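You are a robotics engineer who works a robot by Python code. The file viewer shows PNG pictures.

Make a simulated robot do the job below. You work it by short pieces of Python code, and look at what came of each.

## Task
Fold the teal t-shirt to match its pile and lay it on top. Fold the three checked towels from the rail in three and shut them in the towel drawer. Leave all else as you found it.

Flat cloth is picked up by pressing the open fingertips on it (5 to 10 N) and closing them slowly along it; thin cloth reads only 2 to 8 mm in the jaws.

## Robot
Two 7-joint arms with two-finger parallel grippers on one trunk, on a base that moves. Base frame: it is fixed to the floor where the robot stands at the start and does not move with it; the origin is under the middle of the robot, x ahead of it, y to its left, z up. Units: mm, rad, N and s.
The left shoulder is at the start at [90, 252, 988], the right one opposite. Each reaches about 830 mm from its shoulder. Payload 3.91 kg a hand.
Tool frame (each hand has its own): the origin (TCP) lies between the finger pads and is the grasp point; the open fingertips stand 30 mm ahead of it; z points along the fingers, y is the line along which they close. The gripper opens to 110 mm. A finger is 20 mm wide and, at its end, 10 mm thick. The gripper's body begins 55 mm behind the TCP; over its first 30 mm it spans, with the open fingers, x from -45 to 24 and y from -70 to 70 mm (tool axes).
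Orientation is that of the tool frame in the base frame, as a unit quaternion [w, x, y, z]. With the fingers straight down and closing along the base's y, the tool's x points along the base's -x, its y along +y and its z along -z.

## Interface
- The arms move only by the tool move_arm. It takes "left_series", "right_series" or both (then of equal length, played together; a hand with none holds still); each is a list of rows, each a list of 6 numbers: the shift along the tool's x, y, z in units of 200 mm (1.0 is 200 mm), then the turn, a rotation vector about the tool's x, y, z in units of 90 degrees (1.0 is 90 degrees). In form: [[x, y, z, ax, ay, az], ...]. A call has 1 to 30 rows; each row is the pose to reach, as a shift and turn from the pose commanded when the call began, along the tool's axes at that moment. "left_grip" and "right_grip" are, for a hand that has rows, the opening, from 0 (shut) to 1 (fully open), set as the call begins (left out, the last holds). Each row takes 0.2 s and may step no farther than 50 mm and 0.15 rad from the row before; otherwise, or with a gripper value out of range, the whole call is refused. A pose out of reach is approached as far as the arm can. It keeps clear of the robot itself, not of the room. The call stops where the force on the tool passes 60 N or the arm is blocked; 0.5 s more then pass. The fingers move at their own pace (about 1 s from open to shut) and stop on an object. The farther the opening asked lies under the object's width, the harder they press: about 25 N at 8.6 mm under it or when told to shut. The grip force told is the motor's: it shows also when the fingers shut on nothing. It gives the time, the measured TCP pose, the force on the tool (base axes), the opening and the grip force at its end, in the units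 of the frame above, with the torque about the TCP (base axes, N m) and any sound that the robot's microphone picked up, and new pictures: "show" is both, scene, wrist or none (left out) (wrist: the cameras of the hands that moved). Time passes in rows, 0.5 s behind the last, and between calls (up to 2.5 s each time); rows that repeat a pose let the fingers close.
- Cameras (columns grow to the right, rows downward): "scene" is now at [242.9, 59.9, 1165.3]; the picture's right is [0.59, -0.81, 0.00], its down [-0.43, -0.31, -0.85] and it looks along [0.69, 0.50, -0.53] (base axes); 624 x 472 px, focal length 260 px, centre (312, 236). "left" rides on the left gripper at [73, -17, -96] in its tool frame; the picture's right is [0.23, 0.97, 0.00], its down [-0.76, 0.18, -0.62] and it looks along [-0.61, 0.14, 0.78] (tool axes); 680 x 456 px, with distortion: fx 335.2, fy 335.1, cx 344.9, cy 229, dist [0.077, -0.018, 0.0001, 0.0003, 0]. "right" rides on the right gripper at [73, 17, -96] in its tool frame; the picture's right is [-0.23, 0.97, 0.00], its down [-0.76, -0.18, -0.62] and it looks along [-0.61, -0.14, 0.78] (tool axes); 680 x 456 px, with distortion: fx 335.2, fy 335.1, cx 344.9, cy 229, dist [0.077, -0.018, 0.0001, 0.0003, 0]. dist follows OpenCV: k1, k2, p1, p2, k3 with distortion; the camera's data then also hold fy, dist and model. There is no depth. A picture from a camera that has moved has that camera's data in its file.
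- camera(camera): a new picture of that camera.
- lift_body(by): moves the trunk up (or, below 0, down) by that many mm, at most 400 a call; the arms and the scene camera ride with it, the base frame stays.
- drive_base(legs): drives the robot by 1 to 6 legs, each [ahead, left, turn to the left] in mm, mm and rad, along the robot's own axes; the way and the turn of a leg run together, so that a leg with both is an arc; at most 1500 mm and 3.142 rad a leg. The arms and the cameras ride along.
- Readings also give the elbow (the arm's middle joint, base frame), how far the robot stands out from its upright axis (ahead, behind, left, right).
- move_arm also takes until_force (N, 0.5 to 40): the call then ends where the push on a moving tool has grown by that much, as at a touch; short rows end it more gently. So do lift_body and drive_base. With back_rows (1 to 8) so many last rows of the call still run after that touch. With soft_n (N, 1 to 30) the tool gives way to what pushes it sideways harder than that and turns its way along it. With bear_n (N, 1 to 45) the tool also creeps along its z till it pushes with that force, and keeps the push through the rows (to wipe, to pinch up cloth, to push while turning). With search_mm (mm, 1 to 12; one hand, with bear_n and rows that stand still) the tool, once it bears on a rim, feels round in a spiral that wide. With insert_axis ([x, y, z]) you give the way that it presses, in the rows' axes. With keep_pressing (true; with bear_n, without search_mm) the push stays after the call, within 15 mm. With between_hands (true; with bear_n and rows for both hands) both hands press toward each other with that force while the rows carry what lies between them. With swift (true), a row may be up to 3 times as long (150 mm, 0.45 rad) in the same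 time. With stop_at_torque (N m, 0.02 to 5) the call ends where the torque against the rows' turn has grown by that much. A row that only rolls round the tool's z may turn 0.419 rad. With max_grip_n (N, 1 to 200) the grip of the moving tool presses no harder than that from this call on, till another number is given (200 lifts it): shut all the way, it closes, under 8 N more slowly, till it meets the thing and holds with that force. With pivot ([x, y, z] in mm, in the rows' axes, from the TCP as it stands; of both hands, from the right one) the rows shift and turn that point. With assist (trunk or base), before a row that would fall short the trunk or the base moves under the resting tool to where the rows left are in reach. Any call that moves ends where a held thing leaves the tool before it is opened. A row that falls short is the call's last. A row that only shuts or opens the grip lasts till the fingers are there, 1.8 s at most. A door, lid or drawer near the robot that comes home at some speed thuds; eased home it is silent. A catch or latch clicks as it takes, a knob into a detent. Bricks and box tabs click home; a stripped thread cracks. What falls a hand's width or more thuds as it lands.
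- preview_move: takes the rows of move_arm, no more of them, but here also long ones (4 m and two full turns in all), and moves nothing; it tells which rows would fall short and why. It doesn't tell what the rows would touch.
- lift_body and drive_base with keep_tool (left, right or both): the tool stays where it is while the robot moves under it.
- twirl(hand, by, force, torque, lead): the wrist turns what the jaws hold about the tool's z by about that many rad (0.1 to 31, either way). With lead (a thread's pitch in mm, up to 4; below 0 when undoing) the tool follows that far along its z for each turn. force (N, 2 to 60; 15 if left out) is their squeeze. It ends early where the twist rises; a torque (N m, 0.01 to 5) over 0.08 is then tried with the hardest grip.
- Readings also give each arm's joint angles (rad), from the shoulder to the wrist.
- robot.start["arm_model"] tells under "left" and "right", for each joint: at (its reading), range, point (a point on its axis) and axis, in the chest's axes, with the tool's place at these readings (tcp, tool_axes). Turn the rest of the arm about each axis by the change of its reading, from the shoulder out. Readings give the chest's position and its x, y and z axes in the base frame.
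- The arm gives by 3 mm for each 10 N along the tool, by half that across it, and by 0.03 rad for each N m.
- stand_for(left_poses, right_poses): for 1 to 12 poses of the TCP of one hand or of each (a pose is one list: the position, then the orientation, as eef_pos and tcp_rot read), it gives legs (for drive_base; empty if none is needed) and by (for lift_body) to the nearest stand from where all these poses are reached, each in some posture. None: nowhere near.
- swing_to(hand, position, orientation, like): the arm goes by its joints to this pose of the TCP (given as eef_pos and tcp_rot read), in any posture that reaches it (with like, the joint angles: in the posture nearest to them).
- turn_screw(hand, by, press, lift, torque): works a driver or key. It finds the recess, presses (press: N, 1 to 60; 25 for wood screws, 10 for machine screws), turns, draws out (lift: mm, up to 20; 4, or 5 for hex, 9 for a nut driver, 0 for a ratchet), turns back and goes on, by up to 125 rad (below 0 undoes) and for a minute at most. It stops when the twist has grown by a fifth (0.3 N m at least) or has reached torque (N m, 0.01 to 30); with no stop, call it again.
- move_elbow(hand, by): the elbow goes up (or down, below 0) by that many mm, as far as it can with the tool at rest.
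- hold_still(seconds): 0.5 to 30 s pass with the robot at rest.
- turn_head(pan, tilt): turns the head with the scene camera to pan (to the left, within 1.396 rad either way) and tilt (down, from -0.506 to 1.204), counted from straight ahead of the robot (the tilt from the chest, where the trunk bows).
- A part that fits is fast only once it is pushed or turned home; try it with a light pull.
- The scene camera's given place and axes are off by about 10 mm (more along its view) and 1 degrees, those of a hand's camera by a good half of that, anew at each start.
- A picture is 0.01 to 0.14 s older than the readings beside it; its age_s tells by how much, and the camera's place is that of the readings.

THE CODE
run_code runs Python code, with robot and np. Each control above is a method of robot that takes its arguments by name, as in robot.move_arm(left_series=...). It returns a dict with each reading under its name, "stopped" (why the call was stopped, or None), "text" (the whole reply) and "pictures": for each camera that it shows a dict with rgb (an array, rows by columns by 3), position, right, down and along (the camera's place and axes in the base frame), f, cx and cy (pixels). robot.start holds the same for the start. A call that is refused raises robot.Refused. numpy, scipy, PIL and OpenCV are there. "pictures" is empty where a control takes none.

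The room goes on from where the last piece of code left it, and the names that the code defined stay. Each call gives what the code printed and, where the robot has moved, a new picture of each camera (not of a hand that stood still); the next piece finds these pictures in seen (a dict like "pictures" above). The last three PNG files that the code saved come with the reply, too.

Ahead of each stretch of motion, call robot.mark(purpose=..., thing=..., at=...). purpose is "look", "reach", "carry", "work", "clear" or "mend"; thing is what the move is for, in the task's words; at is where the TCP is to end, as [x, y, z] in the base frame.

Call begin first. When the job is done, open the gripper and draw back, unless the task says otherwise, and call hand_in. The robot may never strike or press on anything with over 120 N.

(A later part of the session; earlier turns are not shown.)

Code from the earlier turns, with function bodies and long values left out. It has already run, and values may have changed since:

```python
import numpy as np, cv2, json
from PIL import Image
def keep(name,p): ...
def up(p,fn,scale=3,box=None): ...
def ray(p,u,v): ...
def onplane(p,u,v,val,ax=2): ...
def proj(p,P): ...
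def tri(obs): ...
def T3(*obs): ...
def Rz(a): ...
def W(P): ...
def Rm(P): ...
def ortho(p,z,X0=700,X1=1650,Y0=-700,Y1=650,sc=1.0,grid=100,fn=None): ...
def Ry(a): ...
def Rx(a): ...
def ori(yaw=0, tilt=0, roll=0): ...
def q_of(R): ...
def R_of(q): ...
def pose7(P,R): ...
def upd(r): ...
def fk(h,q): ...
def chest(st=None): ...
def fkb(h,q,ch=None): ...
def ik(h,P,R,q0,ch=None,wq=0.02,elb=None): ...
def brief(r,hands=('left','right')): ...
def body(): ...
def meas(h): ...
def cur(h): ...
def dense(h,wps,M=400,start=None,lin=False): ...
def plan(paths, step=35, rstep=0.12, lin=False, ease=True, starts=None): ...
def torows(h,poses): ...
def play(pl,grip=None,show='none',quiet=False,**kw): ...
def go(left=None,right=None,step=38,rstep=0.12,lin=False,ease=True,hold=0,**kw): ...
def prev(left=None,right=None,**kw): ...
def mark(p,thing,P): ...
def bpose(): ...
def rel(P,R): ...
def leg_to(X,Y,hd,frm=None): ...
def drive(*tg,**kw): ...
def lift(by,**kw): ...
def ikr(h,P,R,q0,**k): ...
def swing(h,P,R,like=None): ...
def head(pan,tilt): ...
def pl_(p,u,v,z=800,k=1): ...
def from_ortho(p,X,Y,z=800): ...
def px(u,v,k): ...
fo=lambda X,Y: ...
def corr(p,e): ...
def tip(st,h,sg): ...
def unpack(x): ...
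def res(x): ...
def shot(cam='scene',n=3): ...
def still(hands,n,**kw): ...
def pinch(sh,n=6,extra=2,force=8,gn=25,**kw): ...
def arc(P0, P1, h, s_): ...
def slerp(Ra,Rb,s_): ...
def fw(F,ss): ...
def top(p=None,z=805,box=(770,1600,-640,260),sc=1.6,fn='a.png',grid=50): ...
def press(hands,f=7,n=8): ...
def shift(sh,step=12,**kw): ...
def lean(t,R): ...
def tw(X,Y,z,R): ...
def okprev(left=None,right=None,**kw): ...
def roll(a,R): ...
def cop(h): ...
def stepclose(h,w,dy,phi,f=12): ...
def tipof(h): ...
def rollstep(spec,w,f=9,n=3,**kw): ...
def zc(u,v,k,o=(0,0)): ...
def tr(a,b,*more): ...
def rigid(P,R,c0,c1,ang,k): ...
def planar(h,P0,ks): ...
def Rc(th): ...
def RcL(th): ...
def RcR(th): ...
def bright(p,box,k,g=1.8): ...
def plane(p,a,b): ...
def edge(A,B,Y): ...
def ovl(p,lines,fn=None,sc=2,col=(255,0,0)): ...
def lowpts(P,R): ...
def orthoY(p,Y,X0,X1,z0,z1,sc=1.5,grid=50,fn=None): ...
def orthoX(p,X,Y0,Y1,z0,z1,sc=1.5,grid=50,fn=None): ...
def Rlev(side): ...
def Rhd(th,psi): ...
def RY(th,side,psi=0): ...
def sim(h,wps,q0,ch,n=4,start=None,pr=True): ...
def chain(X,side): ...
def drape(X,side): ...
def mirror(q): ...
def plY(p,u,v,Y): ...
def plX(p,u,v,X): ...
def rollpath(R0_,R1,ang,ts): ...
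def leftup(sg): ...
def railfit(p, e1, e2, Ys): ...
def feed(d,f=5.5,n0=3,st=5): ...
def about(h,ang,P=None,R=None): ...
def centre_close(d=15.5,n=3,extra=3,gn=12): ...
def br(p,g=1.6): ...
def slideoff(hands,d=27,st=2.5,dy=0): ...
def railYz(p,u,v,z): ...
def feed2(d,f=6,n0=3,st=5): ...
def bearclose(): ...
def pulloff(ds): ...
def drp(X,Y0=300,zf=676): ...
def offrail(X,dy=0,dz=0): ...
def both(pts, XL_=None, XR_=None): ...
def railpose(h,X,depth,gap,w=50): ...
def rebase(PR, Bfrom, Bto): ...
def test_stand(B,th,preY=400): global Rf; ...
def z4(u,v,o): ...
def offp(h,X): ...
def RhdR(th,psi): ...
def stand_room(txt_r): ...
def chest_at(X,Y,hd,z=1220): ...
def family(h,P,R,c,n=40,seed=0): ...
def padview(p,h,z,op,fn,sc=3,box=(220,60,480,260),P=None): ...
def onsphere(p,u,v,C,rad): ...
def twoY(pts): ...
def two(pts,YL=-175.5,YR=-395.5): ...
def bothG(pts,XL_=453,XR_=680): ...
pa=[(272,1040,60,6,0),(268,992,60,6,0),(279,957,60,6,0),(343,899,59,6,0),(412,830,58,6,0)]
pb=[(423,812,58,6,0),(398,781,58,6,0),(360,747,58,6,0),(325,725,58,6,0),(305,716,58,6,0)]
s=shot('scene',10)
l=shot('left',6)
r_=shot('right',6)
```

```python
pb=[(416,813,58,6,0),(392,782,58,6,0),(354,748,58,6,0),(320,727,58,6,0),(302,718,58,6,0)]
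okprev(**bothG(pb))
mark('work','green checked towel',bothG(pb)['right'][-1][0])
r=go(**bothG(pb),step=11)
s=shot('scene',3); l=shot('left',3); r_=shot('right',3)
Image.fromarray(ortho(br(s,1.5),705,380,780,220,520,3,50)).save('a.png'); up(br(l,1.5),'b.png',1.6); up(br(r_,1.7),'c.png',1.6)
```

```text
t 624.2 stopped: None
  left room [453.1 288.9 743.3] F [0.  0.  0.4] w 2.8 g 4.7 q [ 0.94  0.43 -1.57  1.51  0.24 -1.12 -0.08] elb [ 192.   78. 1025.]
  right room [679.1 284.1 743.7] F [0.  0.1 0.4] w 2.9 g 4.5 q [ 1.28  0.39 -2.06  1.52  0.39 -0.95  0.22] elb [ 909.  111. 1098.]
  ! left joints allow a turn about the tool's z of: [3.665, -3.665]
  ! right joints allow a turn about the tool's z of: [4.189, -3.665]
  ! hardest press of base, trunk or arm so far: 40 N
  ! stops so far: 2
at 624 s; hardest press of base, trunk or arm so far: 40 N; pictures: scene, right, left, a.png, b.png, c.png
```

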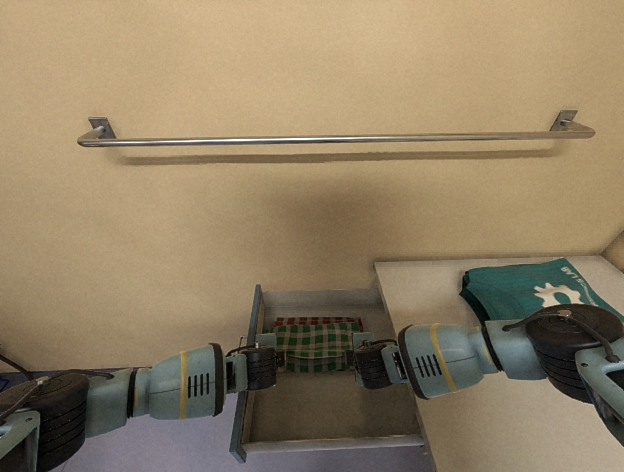

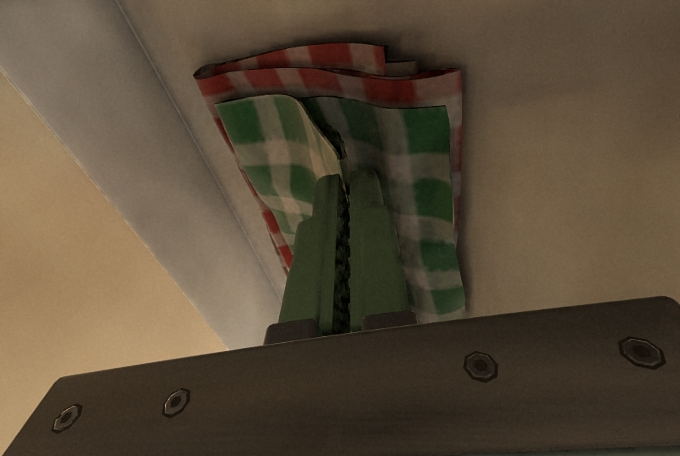

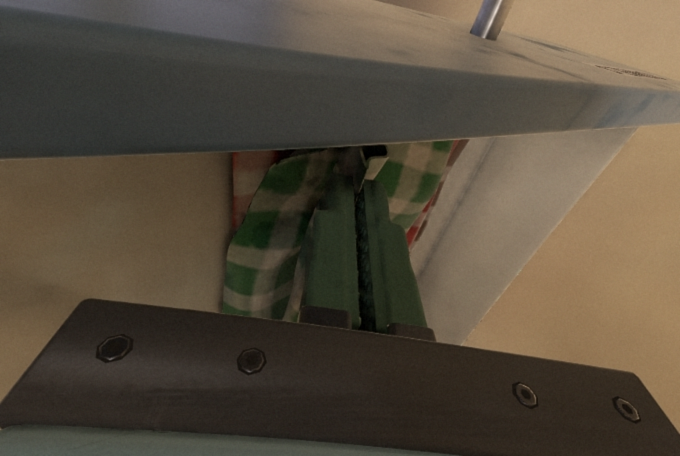

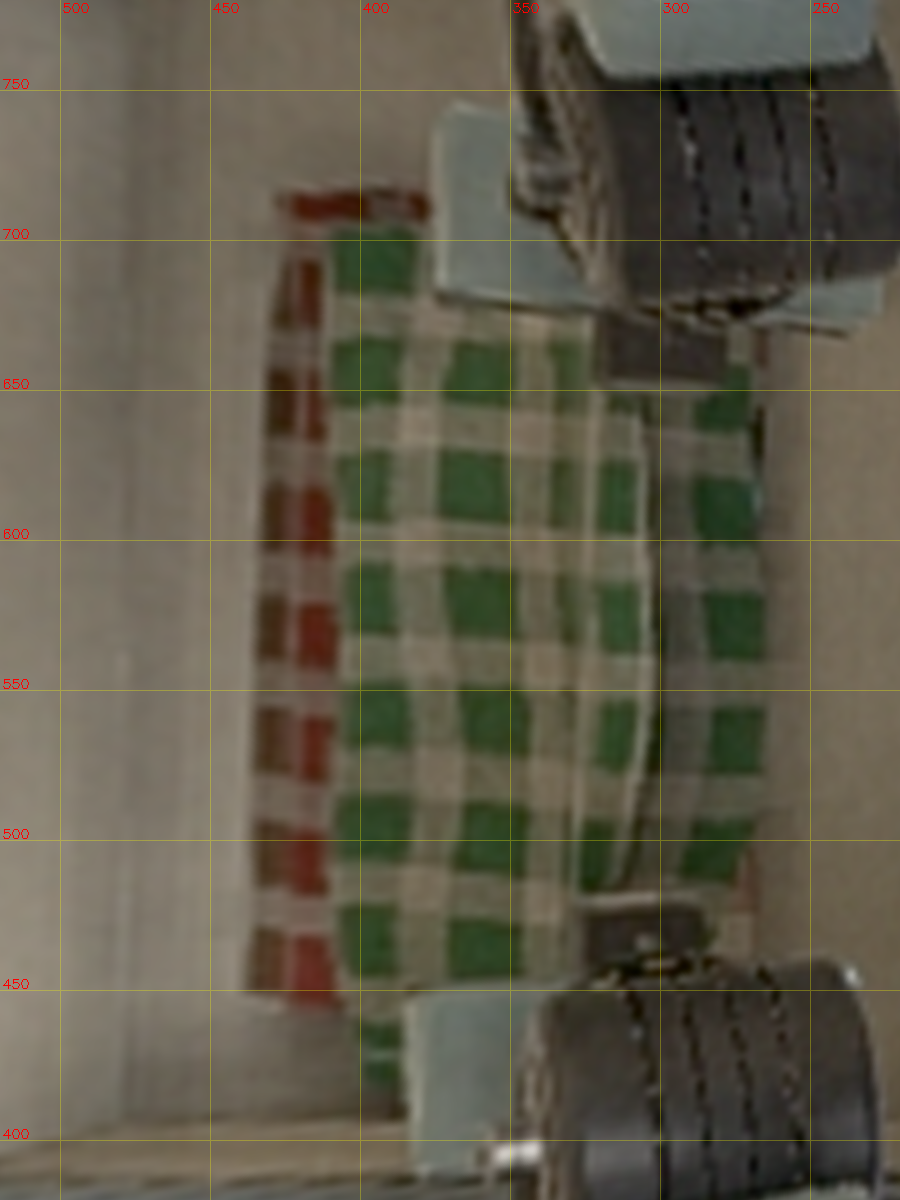

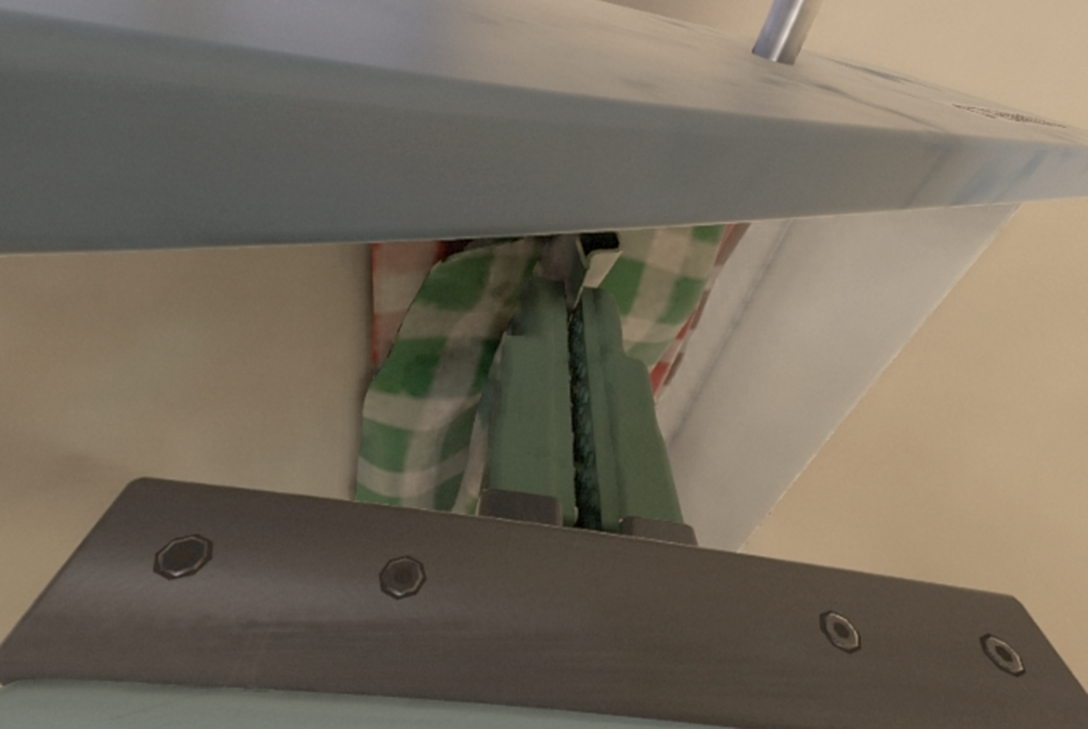

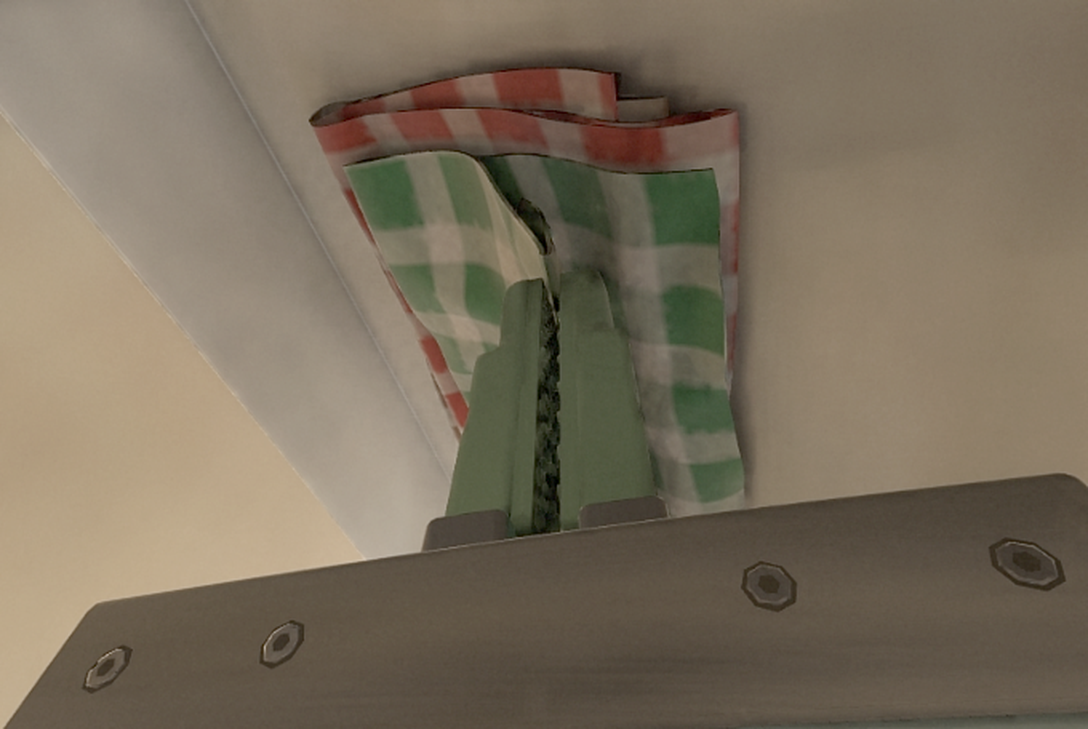

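```python
pb2=[(287,716,57,6,0)]
r=go(**bothG(pb2,455,681),step=7,quiet=True)
pc=[(266,717,57,6,0),(246,722,57,6,0),(228,745,57,6,0),(215,810,57,6,0)]
okprev(**bothG(pc,455,680))
mark('clear','green checked towel',bothG(pc)['right'][-1][0])
r=still(('left','right'),1,grip=24,quiet=True)
r=go(**bothG(pc,455,680),step=12)
s=shot('scene',4); l=shot('left',3); r_=shot('right',3)
Image.fromarray(ortho(br(s,1.5),705,380,780,220,520,3,50)).save('a.png'); up(br(l,1.5),'b.png',1.6); up(br(r_,1.7),'c.png',1.6)
```

```text
t 629.0 stopped: None
  left room [454.7 201.3 835.1] F [-0.  -0.2  0. ] w 23.8 g 0.0 q [ 0.95  0.56 -1.58  2.03  0.2  -1.49  0.02] elb [ 151.   68. 1039.]
  right room [679.7 196.1 834.7] F [-0.3  0.3  0. ] w 23.9 g 0.1 q [ 1.38  0.54 -2.07  2.06  0.33 -1.3   0.34] elb [ 955.  105. 1132.]
  ! left joints allow a turn about the tool's z of: [3.84, -3.491]
  ! right joints allow a turn about the tool's z of: [4.189, -3.84]
  ! hardest press of base, trunk or arm so far: 40 N
  ! stops so far: 2
at 629 s; hardest press of base, trunk or arm so far: 40 N; pictures: scene, right, left, a.png, b.png, c.png
```

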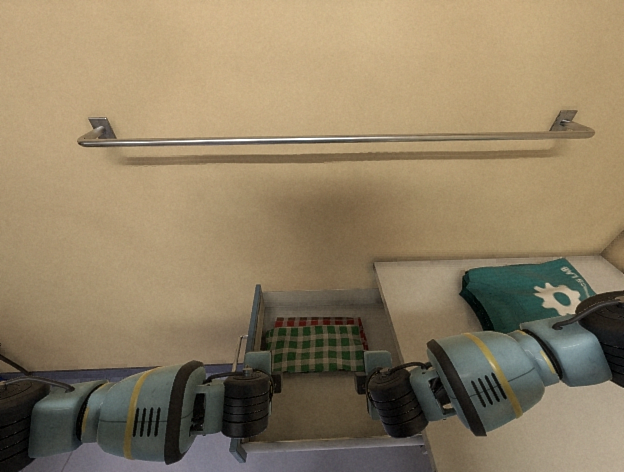

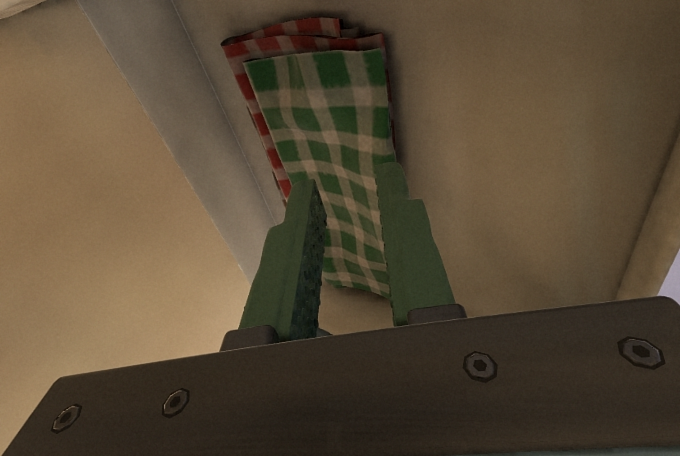

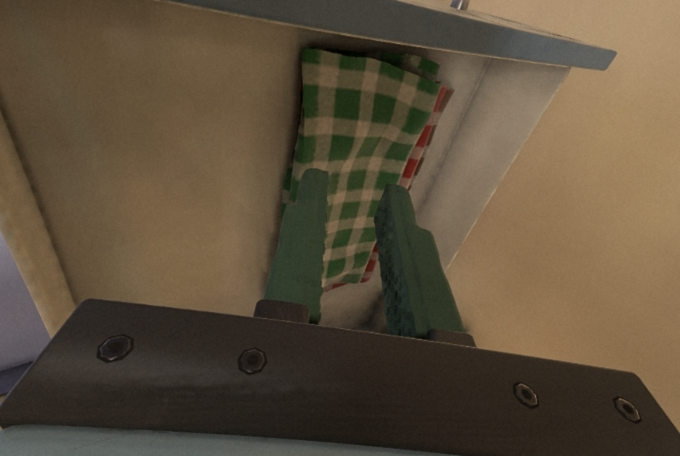

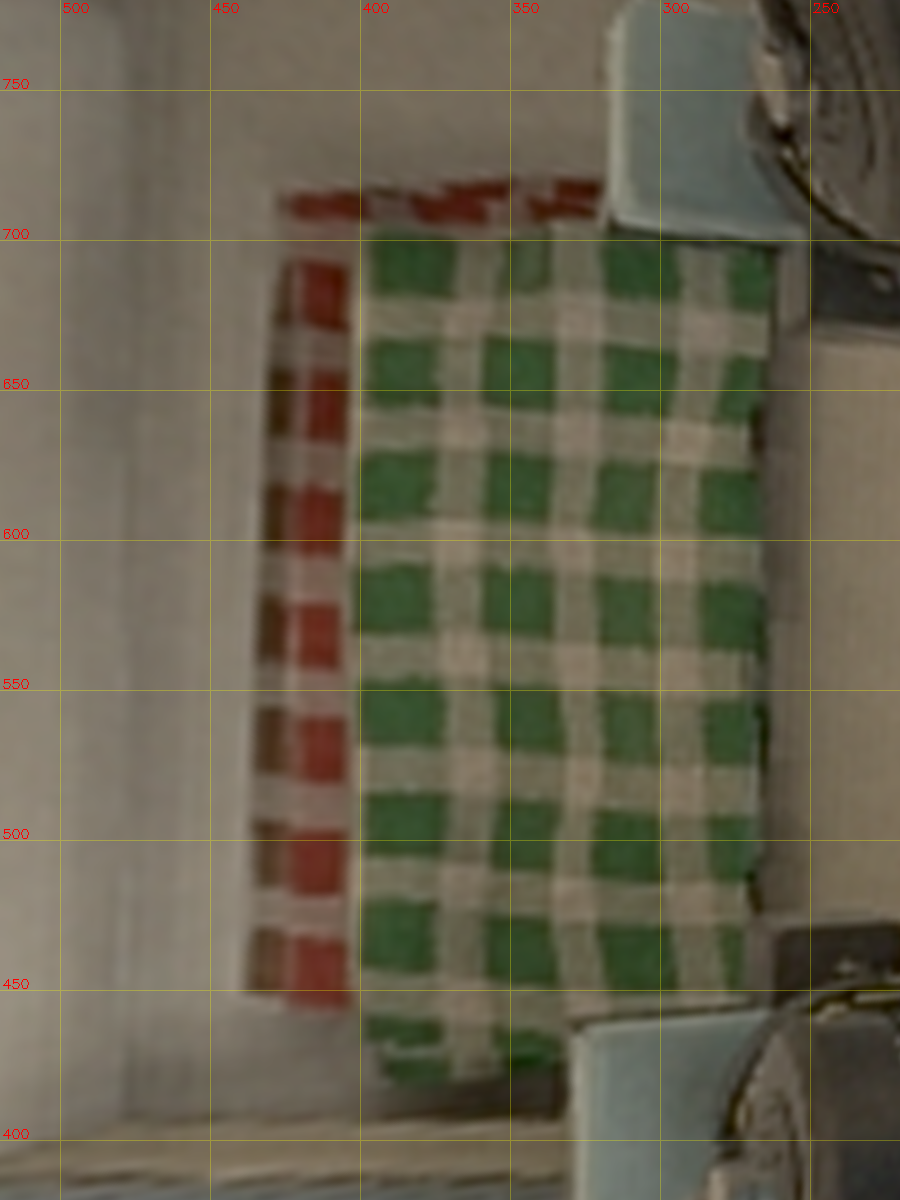

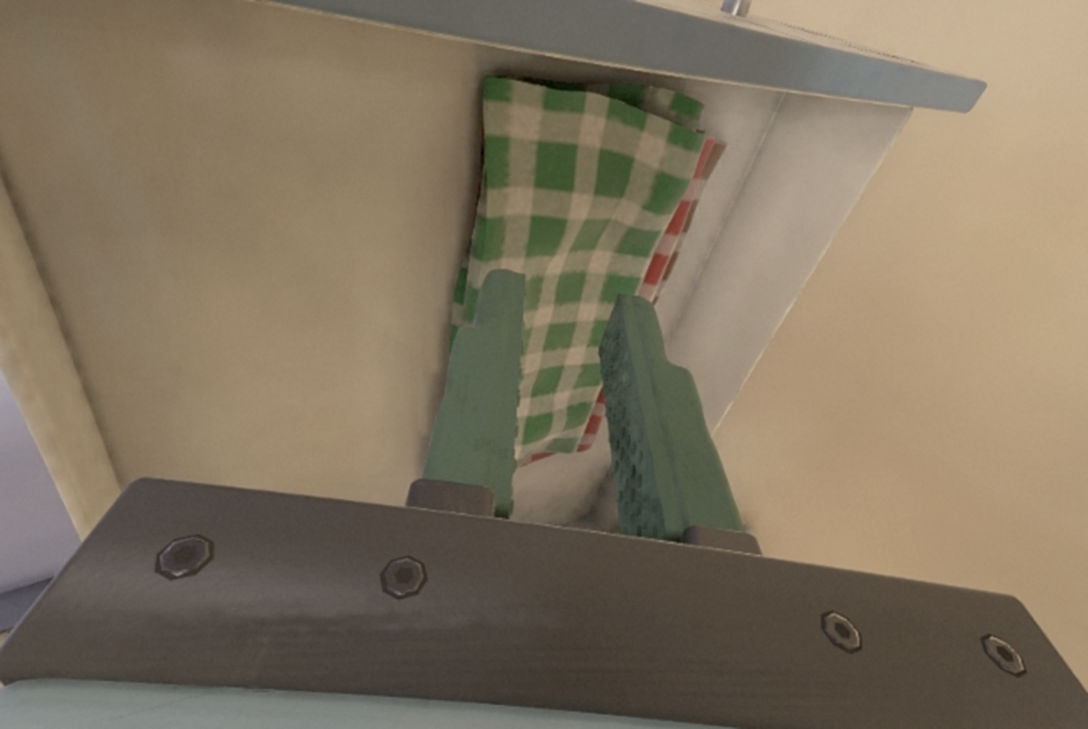

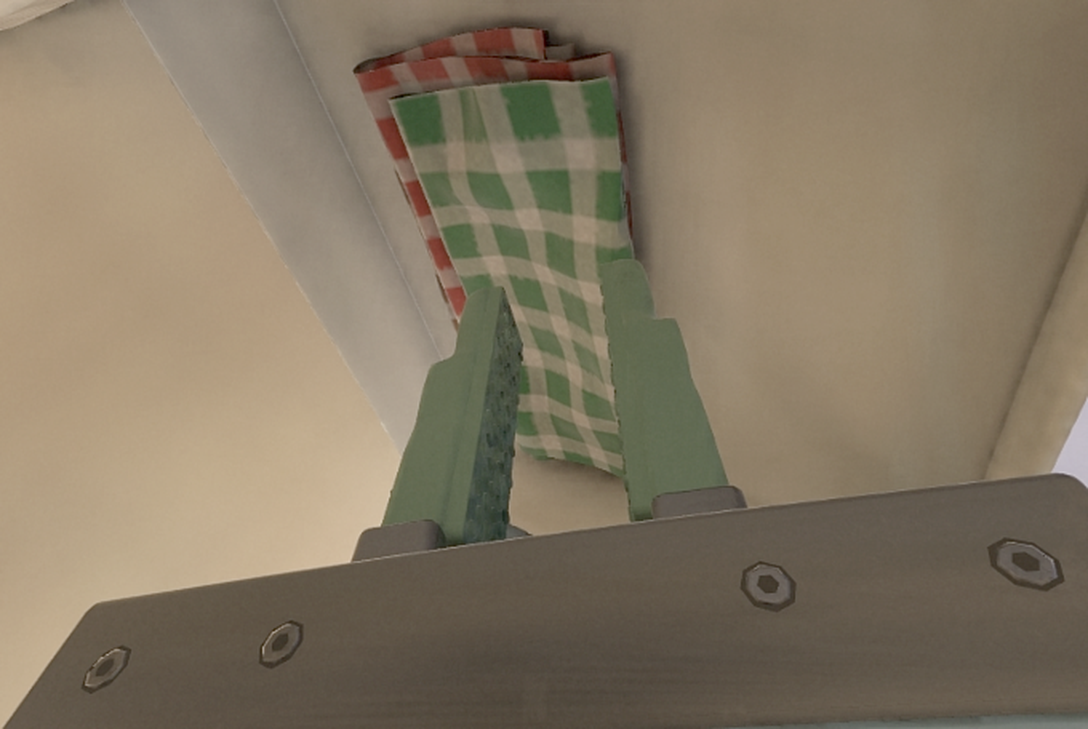

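```python
Rp=RY(56,'L',-45)
wl=[tw(405,205,826,RY(56,'L',-18)),tw(342,195,800,Rp),tw(350,190,738,Rp)]
wr=[tw(735,205,855,RY(57,'R')),tw(810,195,890,RY(58,'R')),tw(860,185,905,RY(58,'R'))]
okprev(left=wl,right=wr)
prev(left=wl+[tw(784,190,738,Rp)],right=wr+[wr[-1]])
mark('reach','towel drawer',wl[-1][0])
r=go(left=wl,right=wr,grip={'left':0,'right':60},step=30)
s=shot('scene',6); l=shot('left')
Image.fromarray(ortho(br(s,1.5),705,330,800,150,520,2.6,50)).save('a.png'); up(br(l,1.2),'b.png',1.6)
```

```text
24 rows: every row is in reach
t 631.6 stopped: None
  left room [329.2 178.2 755.9] F [-0.2 -0.1 -0.1] w 0.0 g 19.3 q [ 0.73  1.04 -1.55  1.7   0.22  0.12 -0.22] elb [  25.  -34. 1086.]
  right room [859.5 169.7 929.9] F [-0.6  0.1  0.8] w 59.9 g 0.0 q [ 1.68  1.26 -2.15  2.4   0.44 -1.04 -0.07] elb [1111.  -51. 1226.]
  ! left joints allow a turn about the tool's z of: [4.014, -4.189]
  ! right joints allow a turn about the tool's z of: [3.316, -3.142]
  ! hardest press of base, trunk or arm so far: 40 N
  ! stops so far: 2
at 632 s; hardest press of base, trunk or arm so far: 40 N; pictures: scene, right, left, a.png, b.png
```

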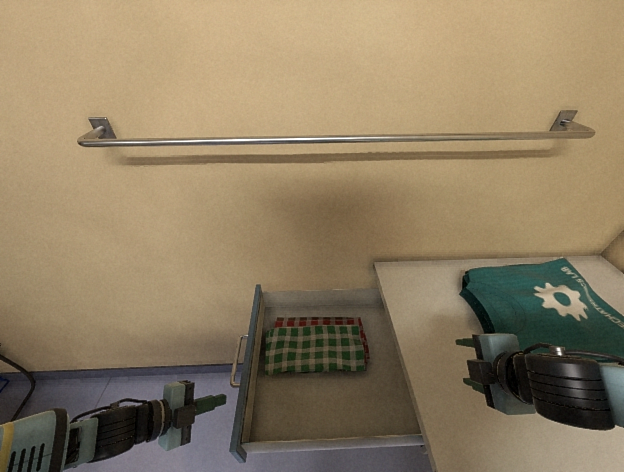

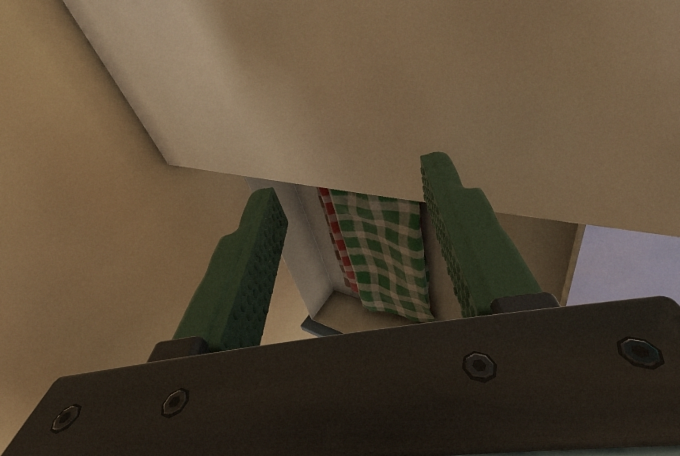

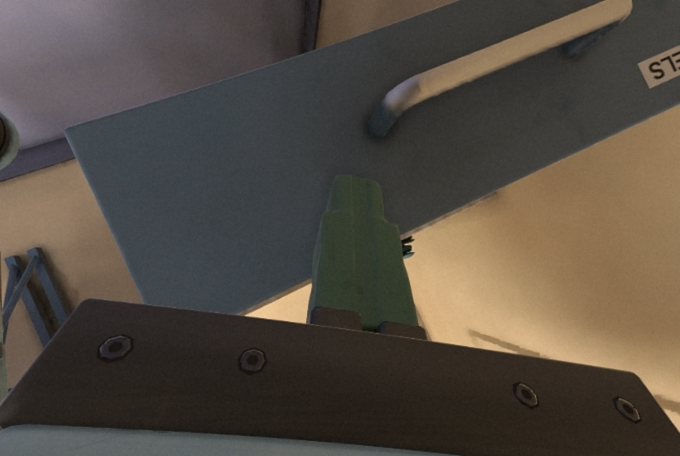

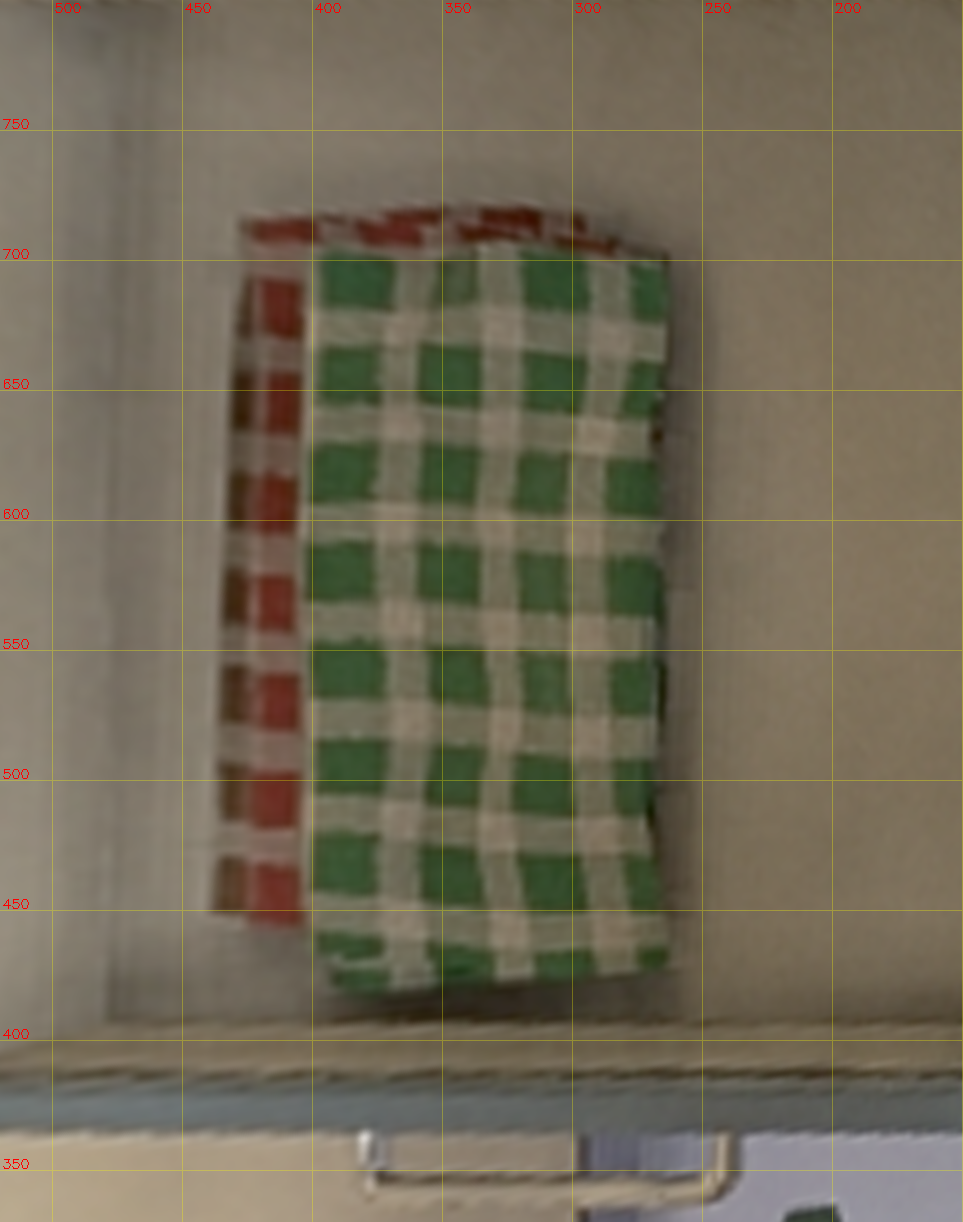

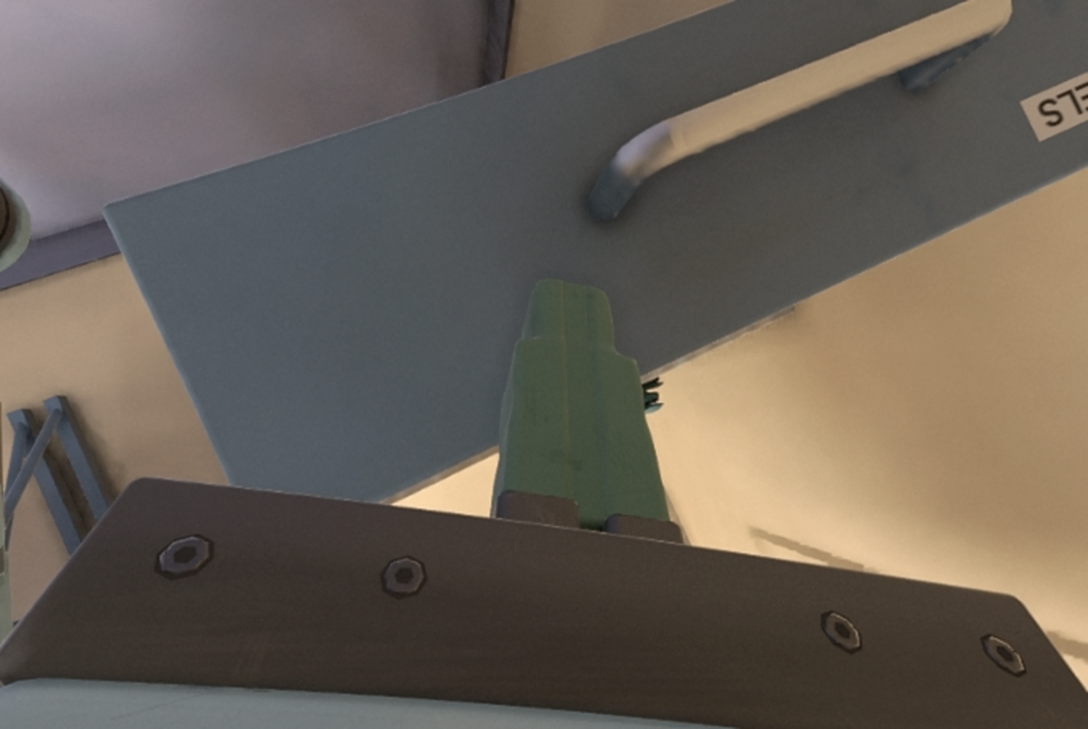

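```python
xs=[358,365,372,380,390,403,420,440,463,488,514,540,566,592,618,644,668,690,709,725,739,750,759,765]
pl={'left':[tw(x,190,738,Rp) for x in xs]}
print(robot.preview_move(left_series=torows('left',pl['left']))['text'])
mark('work','towel drawer',tw(778,190,738,Rp)[0])
r=play(pl)
if not r['stopped']:
    r=play({'left':[tw(x,190,738,Rp) for x in np.arange(768,792,2.5)]},until_force=7)
print(tipof('left'))
s=shot('scene',3); l=shot('left'); up(br(s,1.3),'a.png',4,(330,230,520,470)); up(br(l,1.4),'b.png',1.6)
```

```text
every row is in reach
t 636.7 stopped: None
  left room [743.5 178.9 755.9] F [-2.9 -0.  -0.2] w 0.0 g 19.8 q [ 0.64 -0.   -1.38  1.24  0.06 -0.47 -0.25] elb [330.   8. 957.]
  ! left joints allow a turn about the tool's z of: [4.538, -0.873]
  ! hardest press of base, trunk or arm so far: 40 N
  ! stops so far: 2
t 639.5 stopped: stopped in row 10 (left hand): the force on the tool changed by as much as was asked; the commanded pose now lies on the row's line, as far along as the tool got
  left room [768.3 178.6 756.1] F [-1.6 -0.2 -0.5] w 0.0 g 20.2 q [ 0.65 -0.08 -1.38  1.15  0.05 -0.45 -0.25] elb [356.   8. 961.]
  ! left joints allow a turn about the tool's z of: [2.618, -0.524]
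  ! heard: thud
  ! hardest press of base, trunk or arm so far: 40 N
  ! stops so far: 2
  ! stopped in row 10 (left hand): the force on the tool changed by as much as was asked; the commanded pose now lies on the row's line, as far along as the tool got
[789.5384554  190.29922724 738.45718464]
at 640 s; hardest press of base, trunk or arm so far: 40 N; pictures: scene, left, a.png, b.png
```

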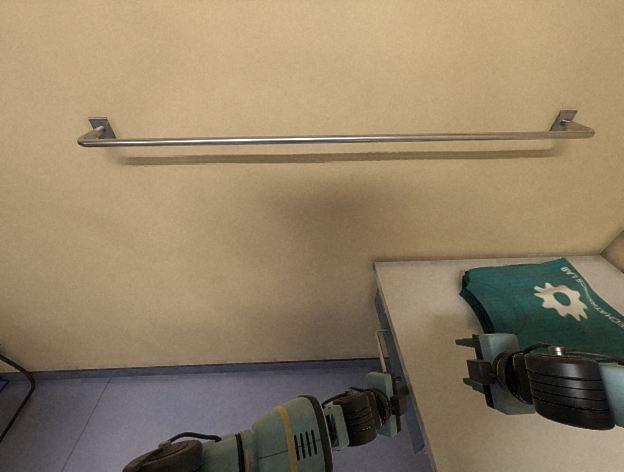

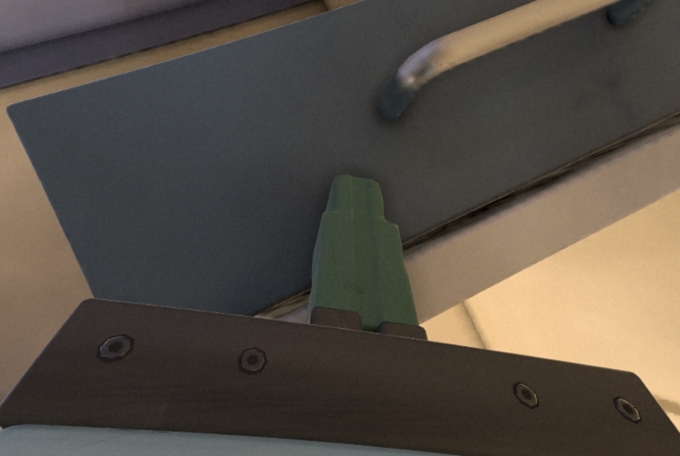

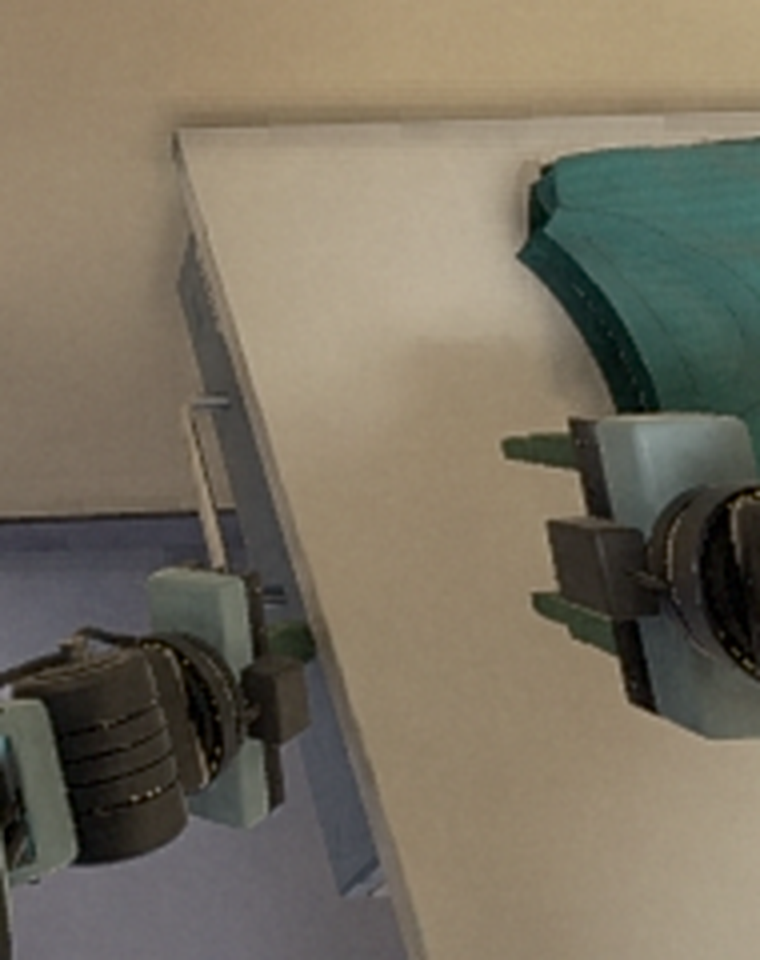

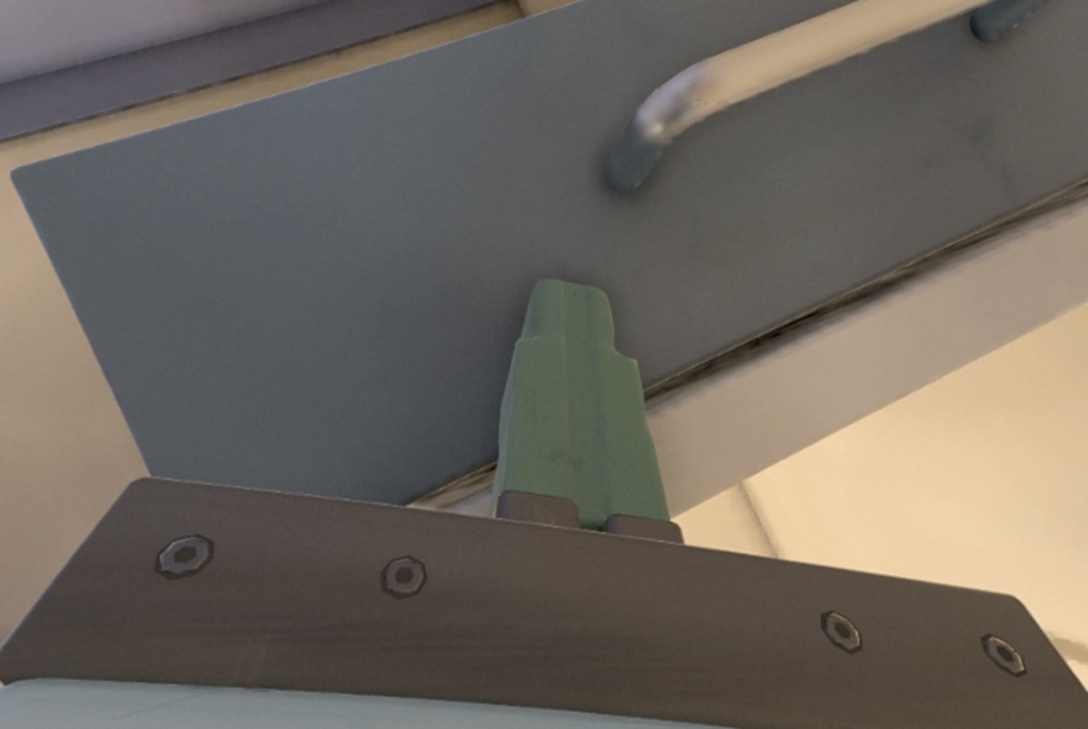

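```python
path=[tw(740,178,745,Rp),tw(620,152,785,Rp)]
okprev(left=path)
print('ok')
```

```text
ok
at 640 s; hardest press of base, trunk or arm so far: 40 N; pictures: scene
```

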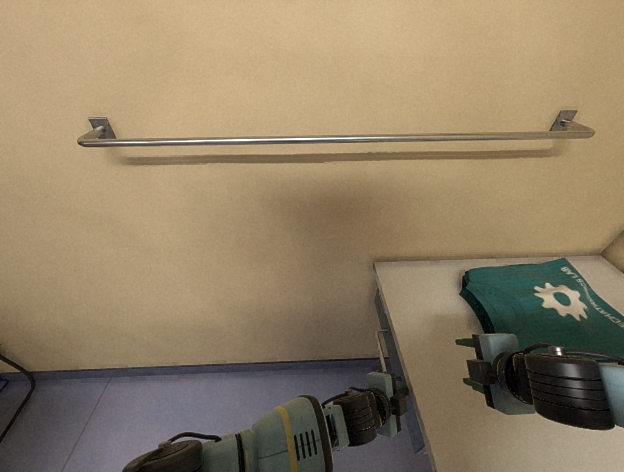

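```python
mark('clear','towel drawer',tw(620,152,785,Rp)[0])
r=go(left=[tw(740,178,742,Rp)])
if not r['stopped']:
    r=go(left=[tw(620,152,785,Rp)],grip=80)
print(r['text'][-900:])
```

```text
t 640.4 stopped: None
  left room [717.9 166.  760.7] F [-0.1 -0.4 -0.1] w 0.0 g 19.4 q [ 0.61  0.09 -1.37  1.38  0.05 -0.5  -0.26] elb [299.  -0. 951.]
  ! left joints allow a turn about the tool's z of: [4.538, -1.047]
  ! hardest press of base, trunk or arm so far: 40 N
  ! stops so far: 2
t 641.6 stopped: None
  left room [598.1 140.5 803.4] F [-0.  -0.6 -0.8] w 79.6 g 0.1 q [ 0.56  0.48 -1.35  1.86  0.09 -0.6  -0.26] elb [172. -18. 968.]
  ! left joints allow a turn about the tool's z of: [4.363, -2.269]
  ! hardest press of base, trunk or arm so far: 40 N
  ! stops so far: 2
orque: [0.11, -0.04, 0.03]
left_width: 79.6
left_grip_force: 0.1
left_joint angles: [0.562, 0.476, -1.347, 1.855, 0.087, -0.599, -0.258]
left_elbow: [172.0, 18.1, 968.1]
right_eef_pos: [805.2, 345.0, 929.8]
right_tcp_rot: [-0.273, 0.956, 0.101, -0.03]
right_contact_force: [-0.4, 0.2, 0.4]
right_wrist_torque: [-0.02, -0.03, -0.01]
right_width: 59.9
right_grip_force: 0.0
right_joint angles: [1.674, 1.257, -2.155, 2.396, 0.44, -1.044, -0.07]
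right_elbow: [1097.0, 182.1, 1226.1]
left joints allow a turn about the tool's z of: [4.363, -2.269]
trunk travel left (down, up): [-504.0, 11.0]
robot x, y, heading: [569.8, -47.4, 1.742]
stands out: [400.0, 280.0, 450.0, 630.0]
chest position: [569.5, -57.9, 1254.4]
chest axes: [[-0.1711, 0.9707, -0.1685], [-0.9848, -0.1736, 0.0], [-0.0293, 0.1659, 0.9857]]
head pan, tilt: [0.002, 0.702]
hardest press of base, trunk or arm so far: 40 N
stops so far: 2
at 642 s; hardest press of base, trunk or arm so far: 40 N; pictures: scene, left
```

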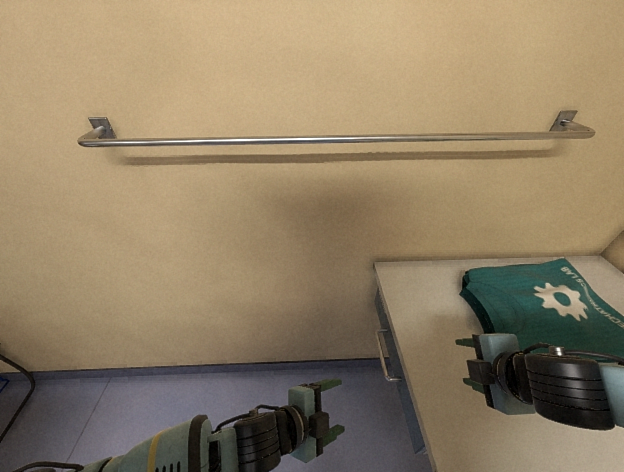

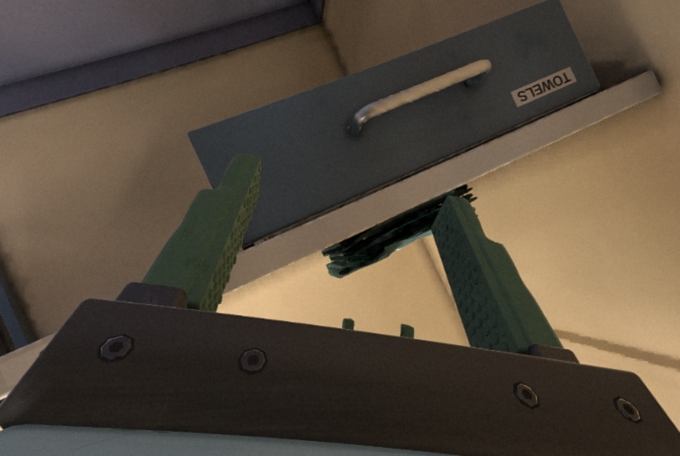

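```python
from PIL import Image
import cv2
def avg(cam,n=4):
    return np.mean([robot.camera(camera=cam)['pictures'][cam]['rgb'].astype(float) for _ in range(n)],0)
a=avg('left'); a=np.clip(255*(a/255)**0.65,0,255).astype(np.uint8)
Image.fromarray(cv2.resize(a[::-1,::-1],None,fx=1.8,fy=1.8,interpolation=cv2.INTER_CUBIC)).save('fin_left.png')
b=avg('scene').astype(np.uint8)
Image.fromarray(cv2.resize(b[230:472,330:624],None,fx=3.5,fy=3.5,interpolation=cv2.INTER_CUBIC)).save('fin_scene.png')
c=avg('right').astype(np.uint8)
Image.fromarray(c).save('fin_right.png')
```

```text
at 642 s; hardest press of base, trunk or arm so far: 40 N; pictures: fin_left.png, fin_scene.png, fin_right.png
```

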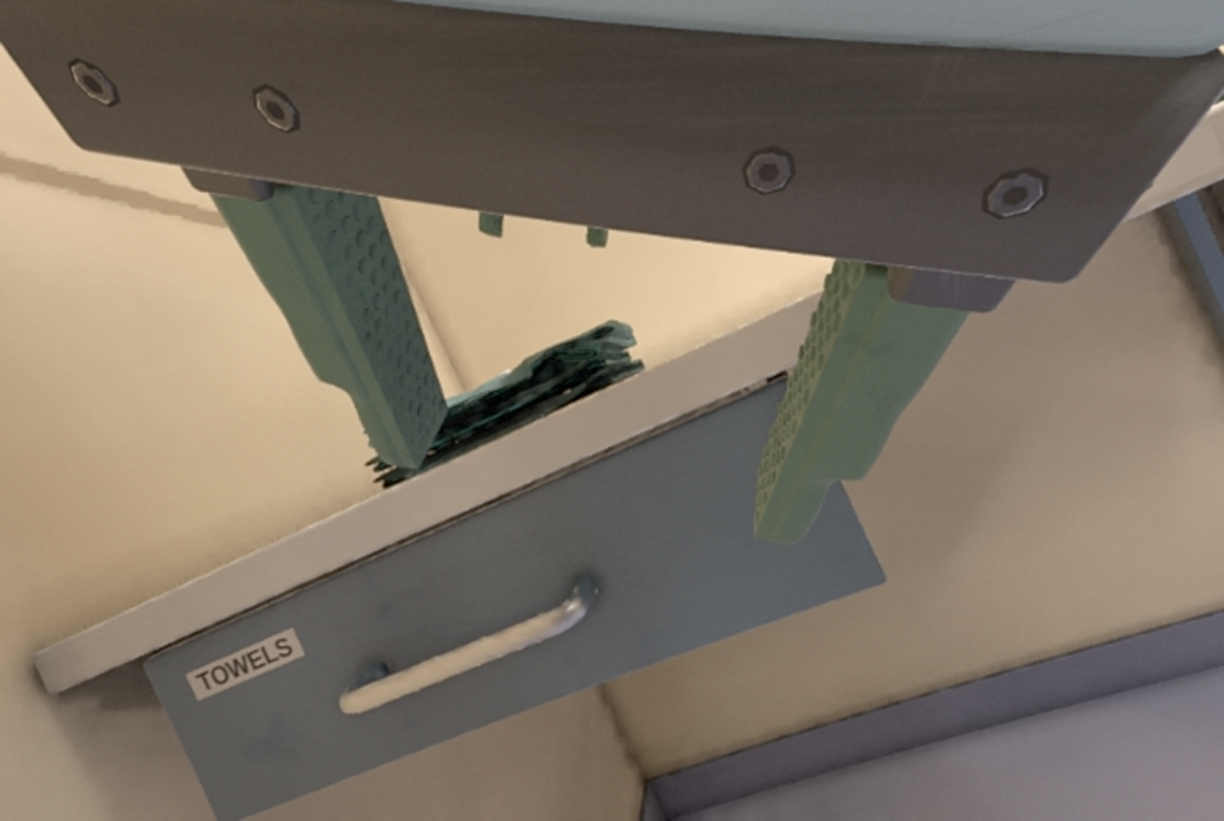

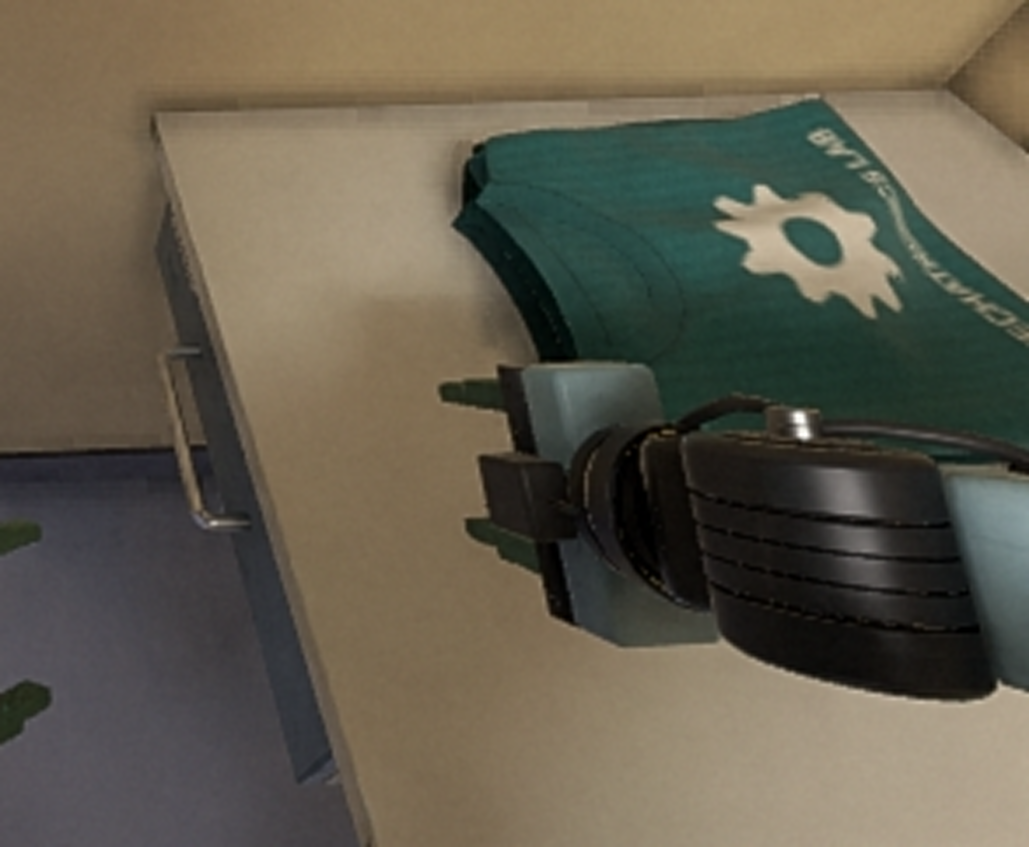

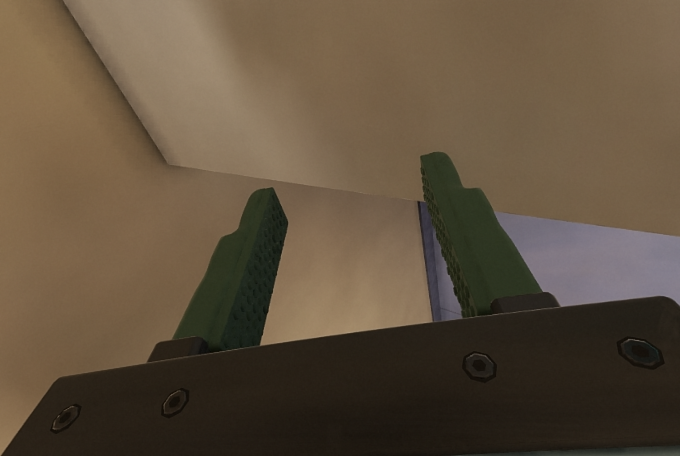

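Request:
hand_in()

```text
Handed in.
```

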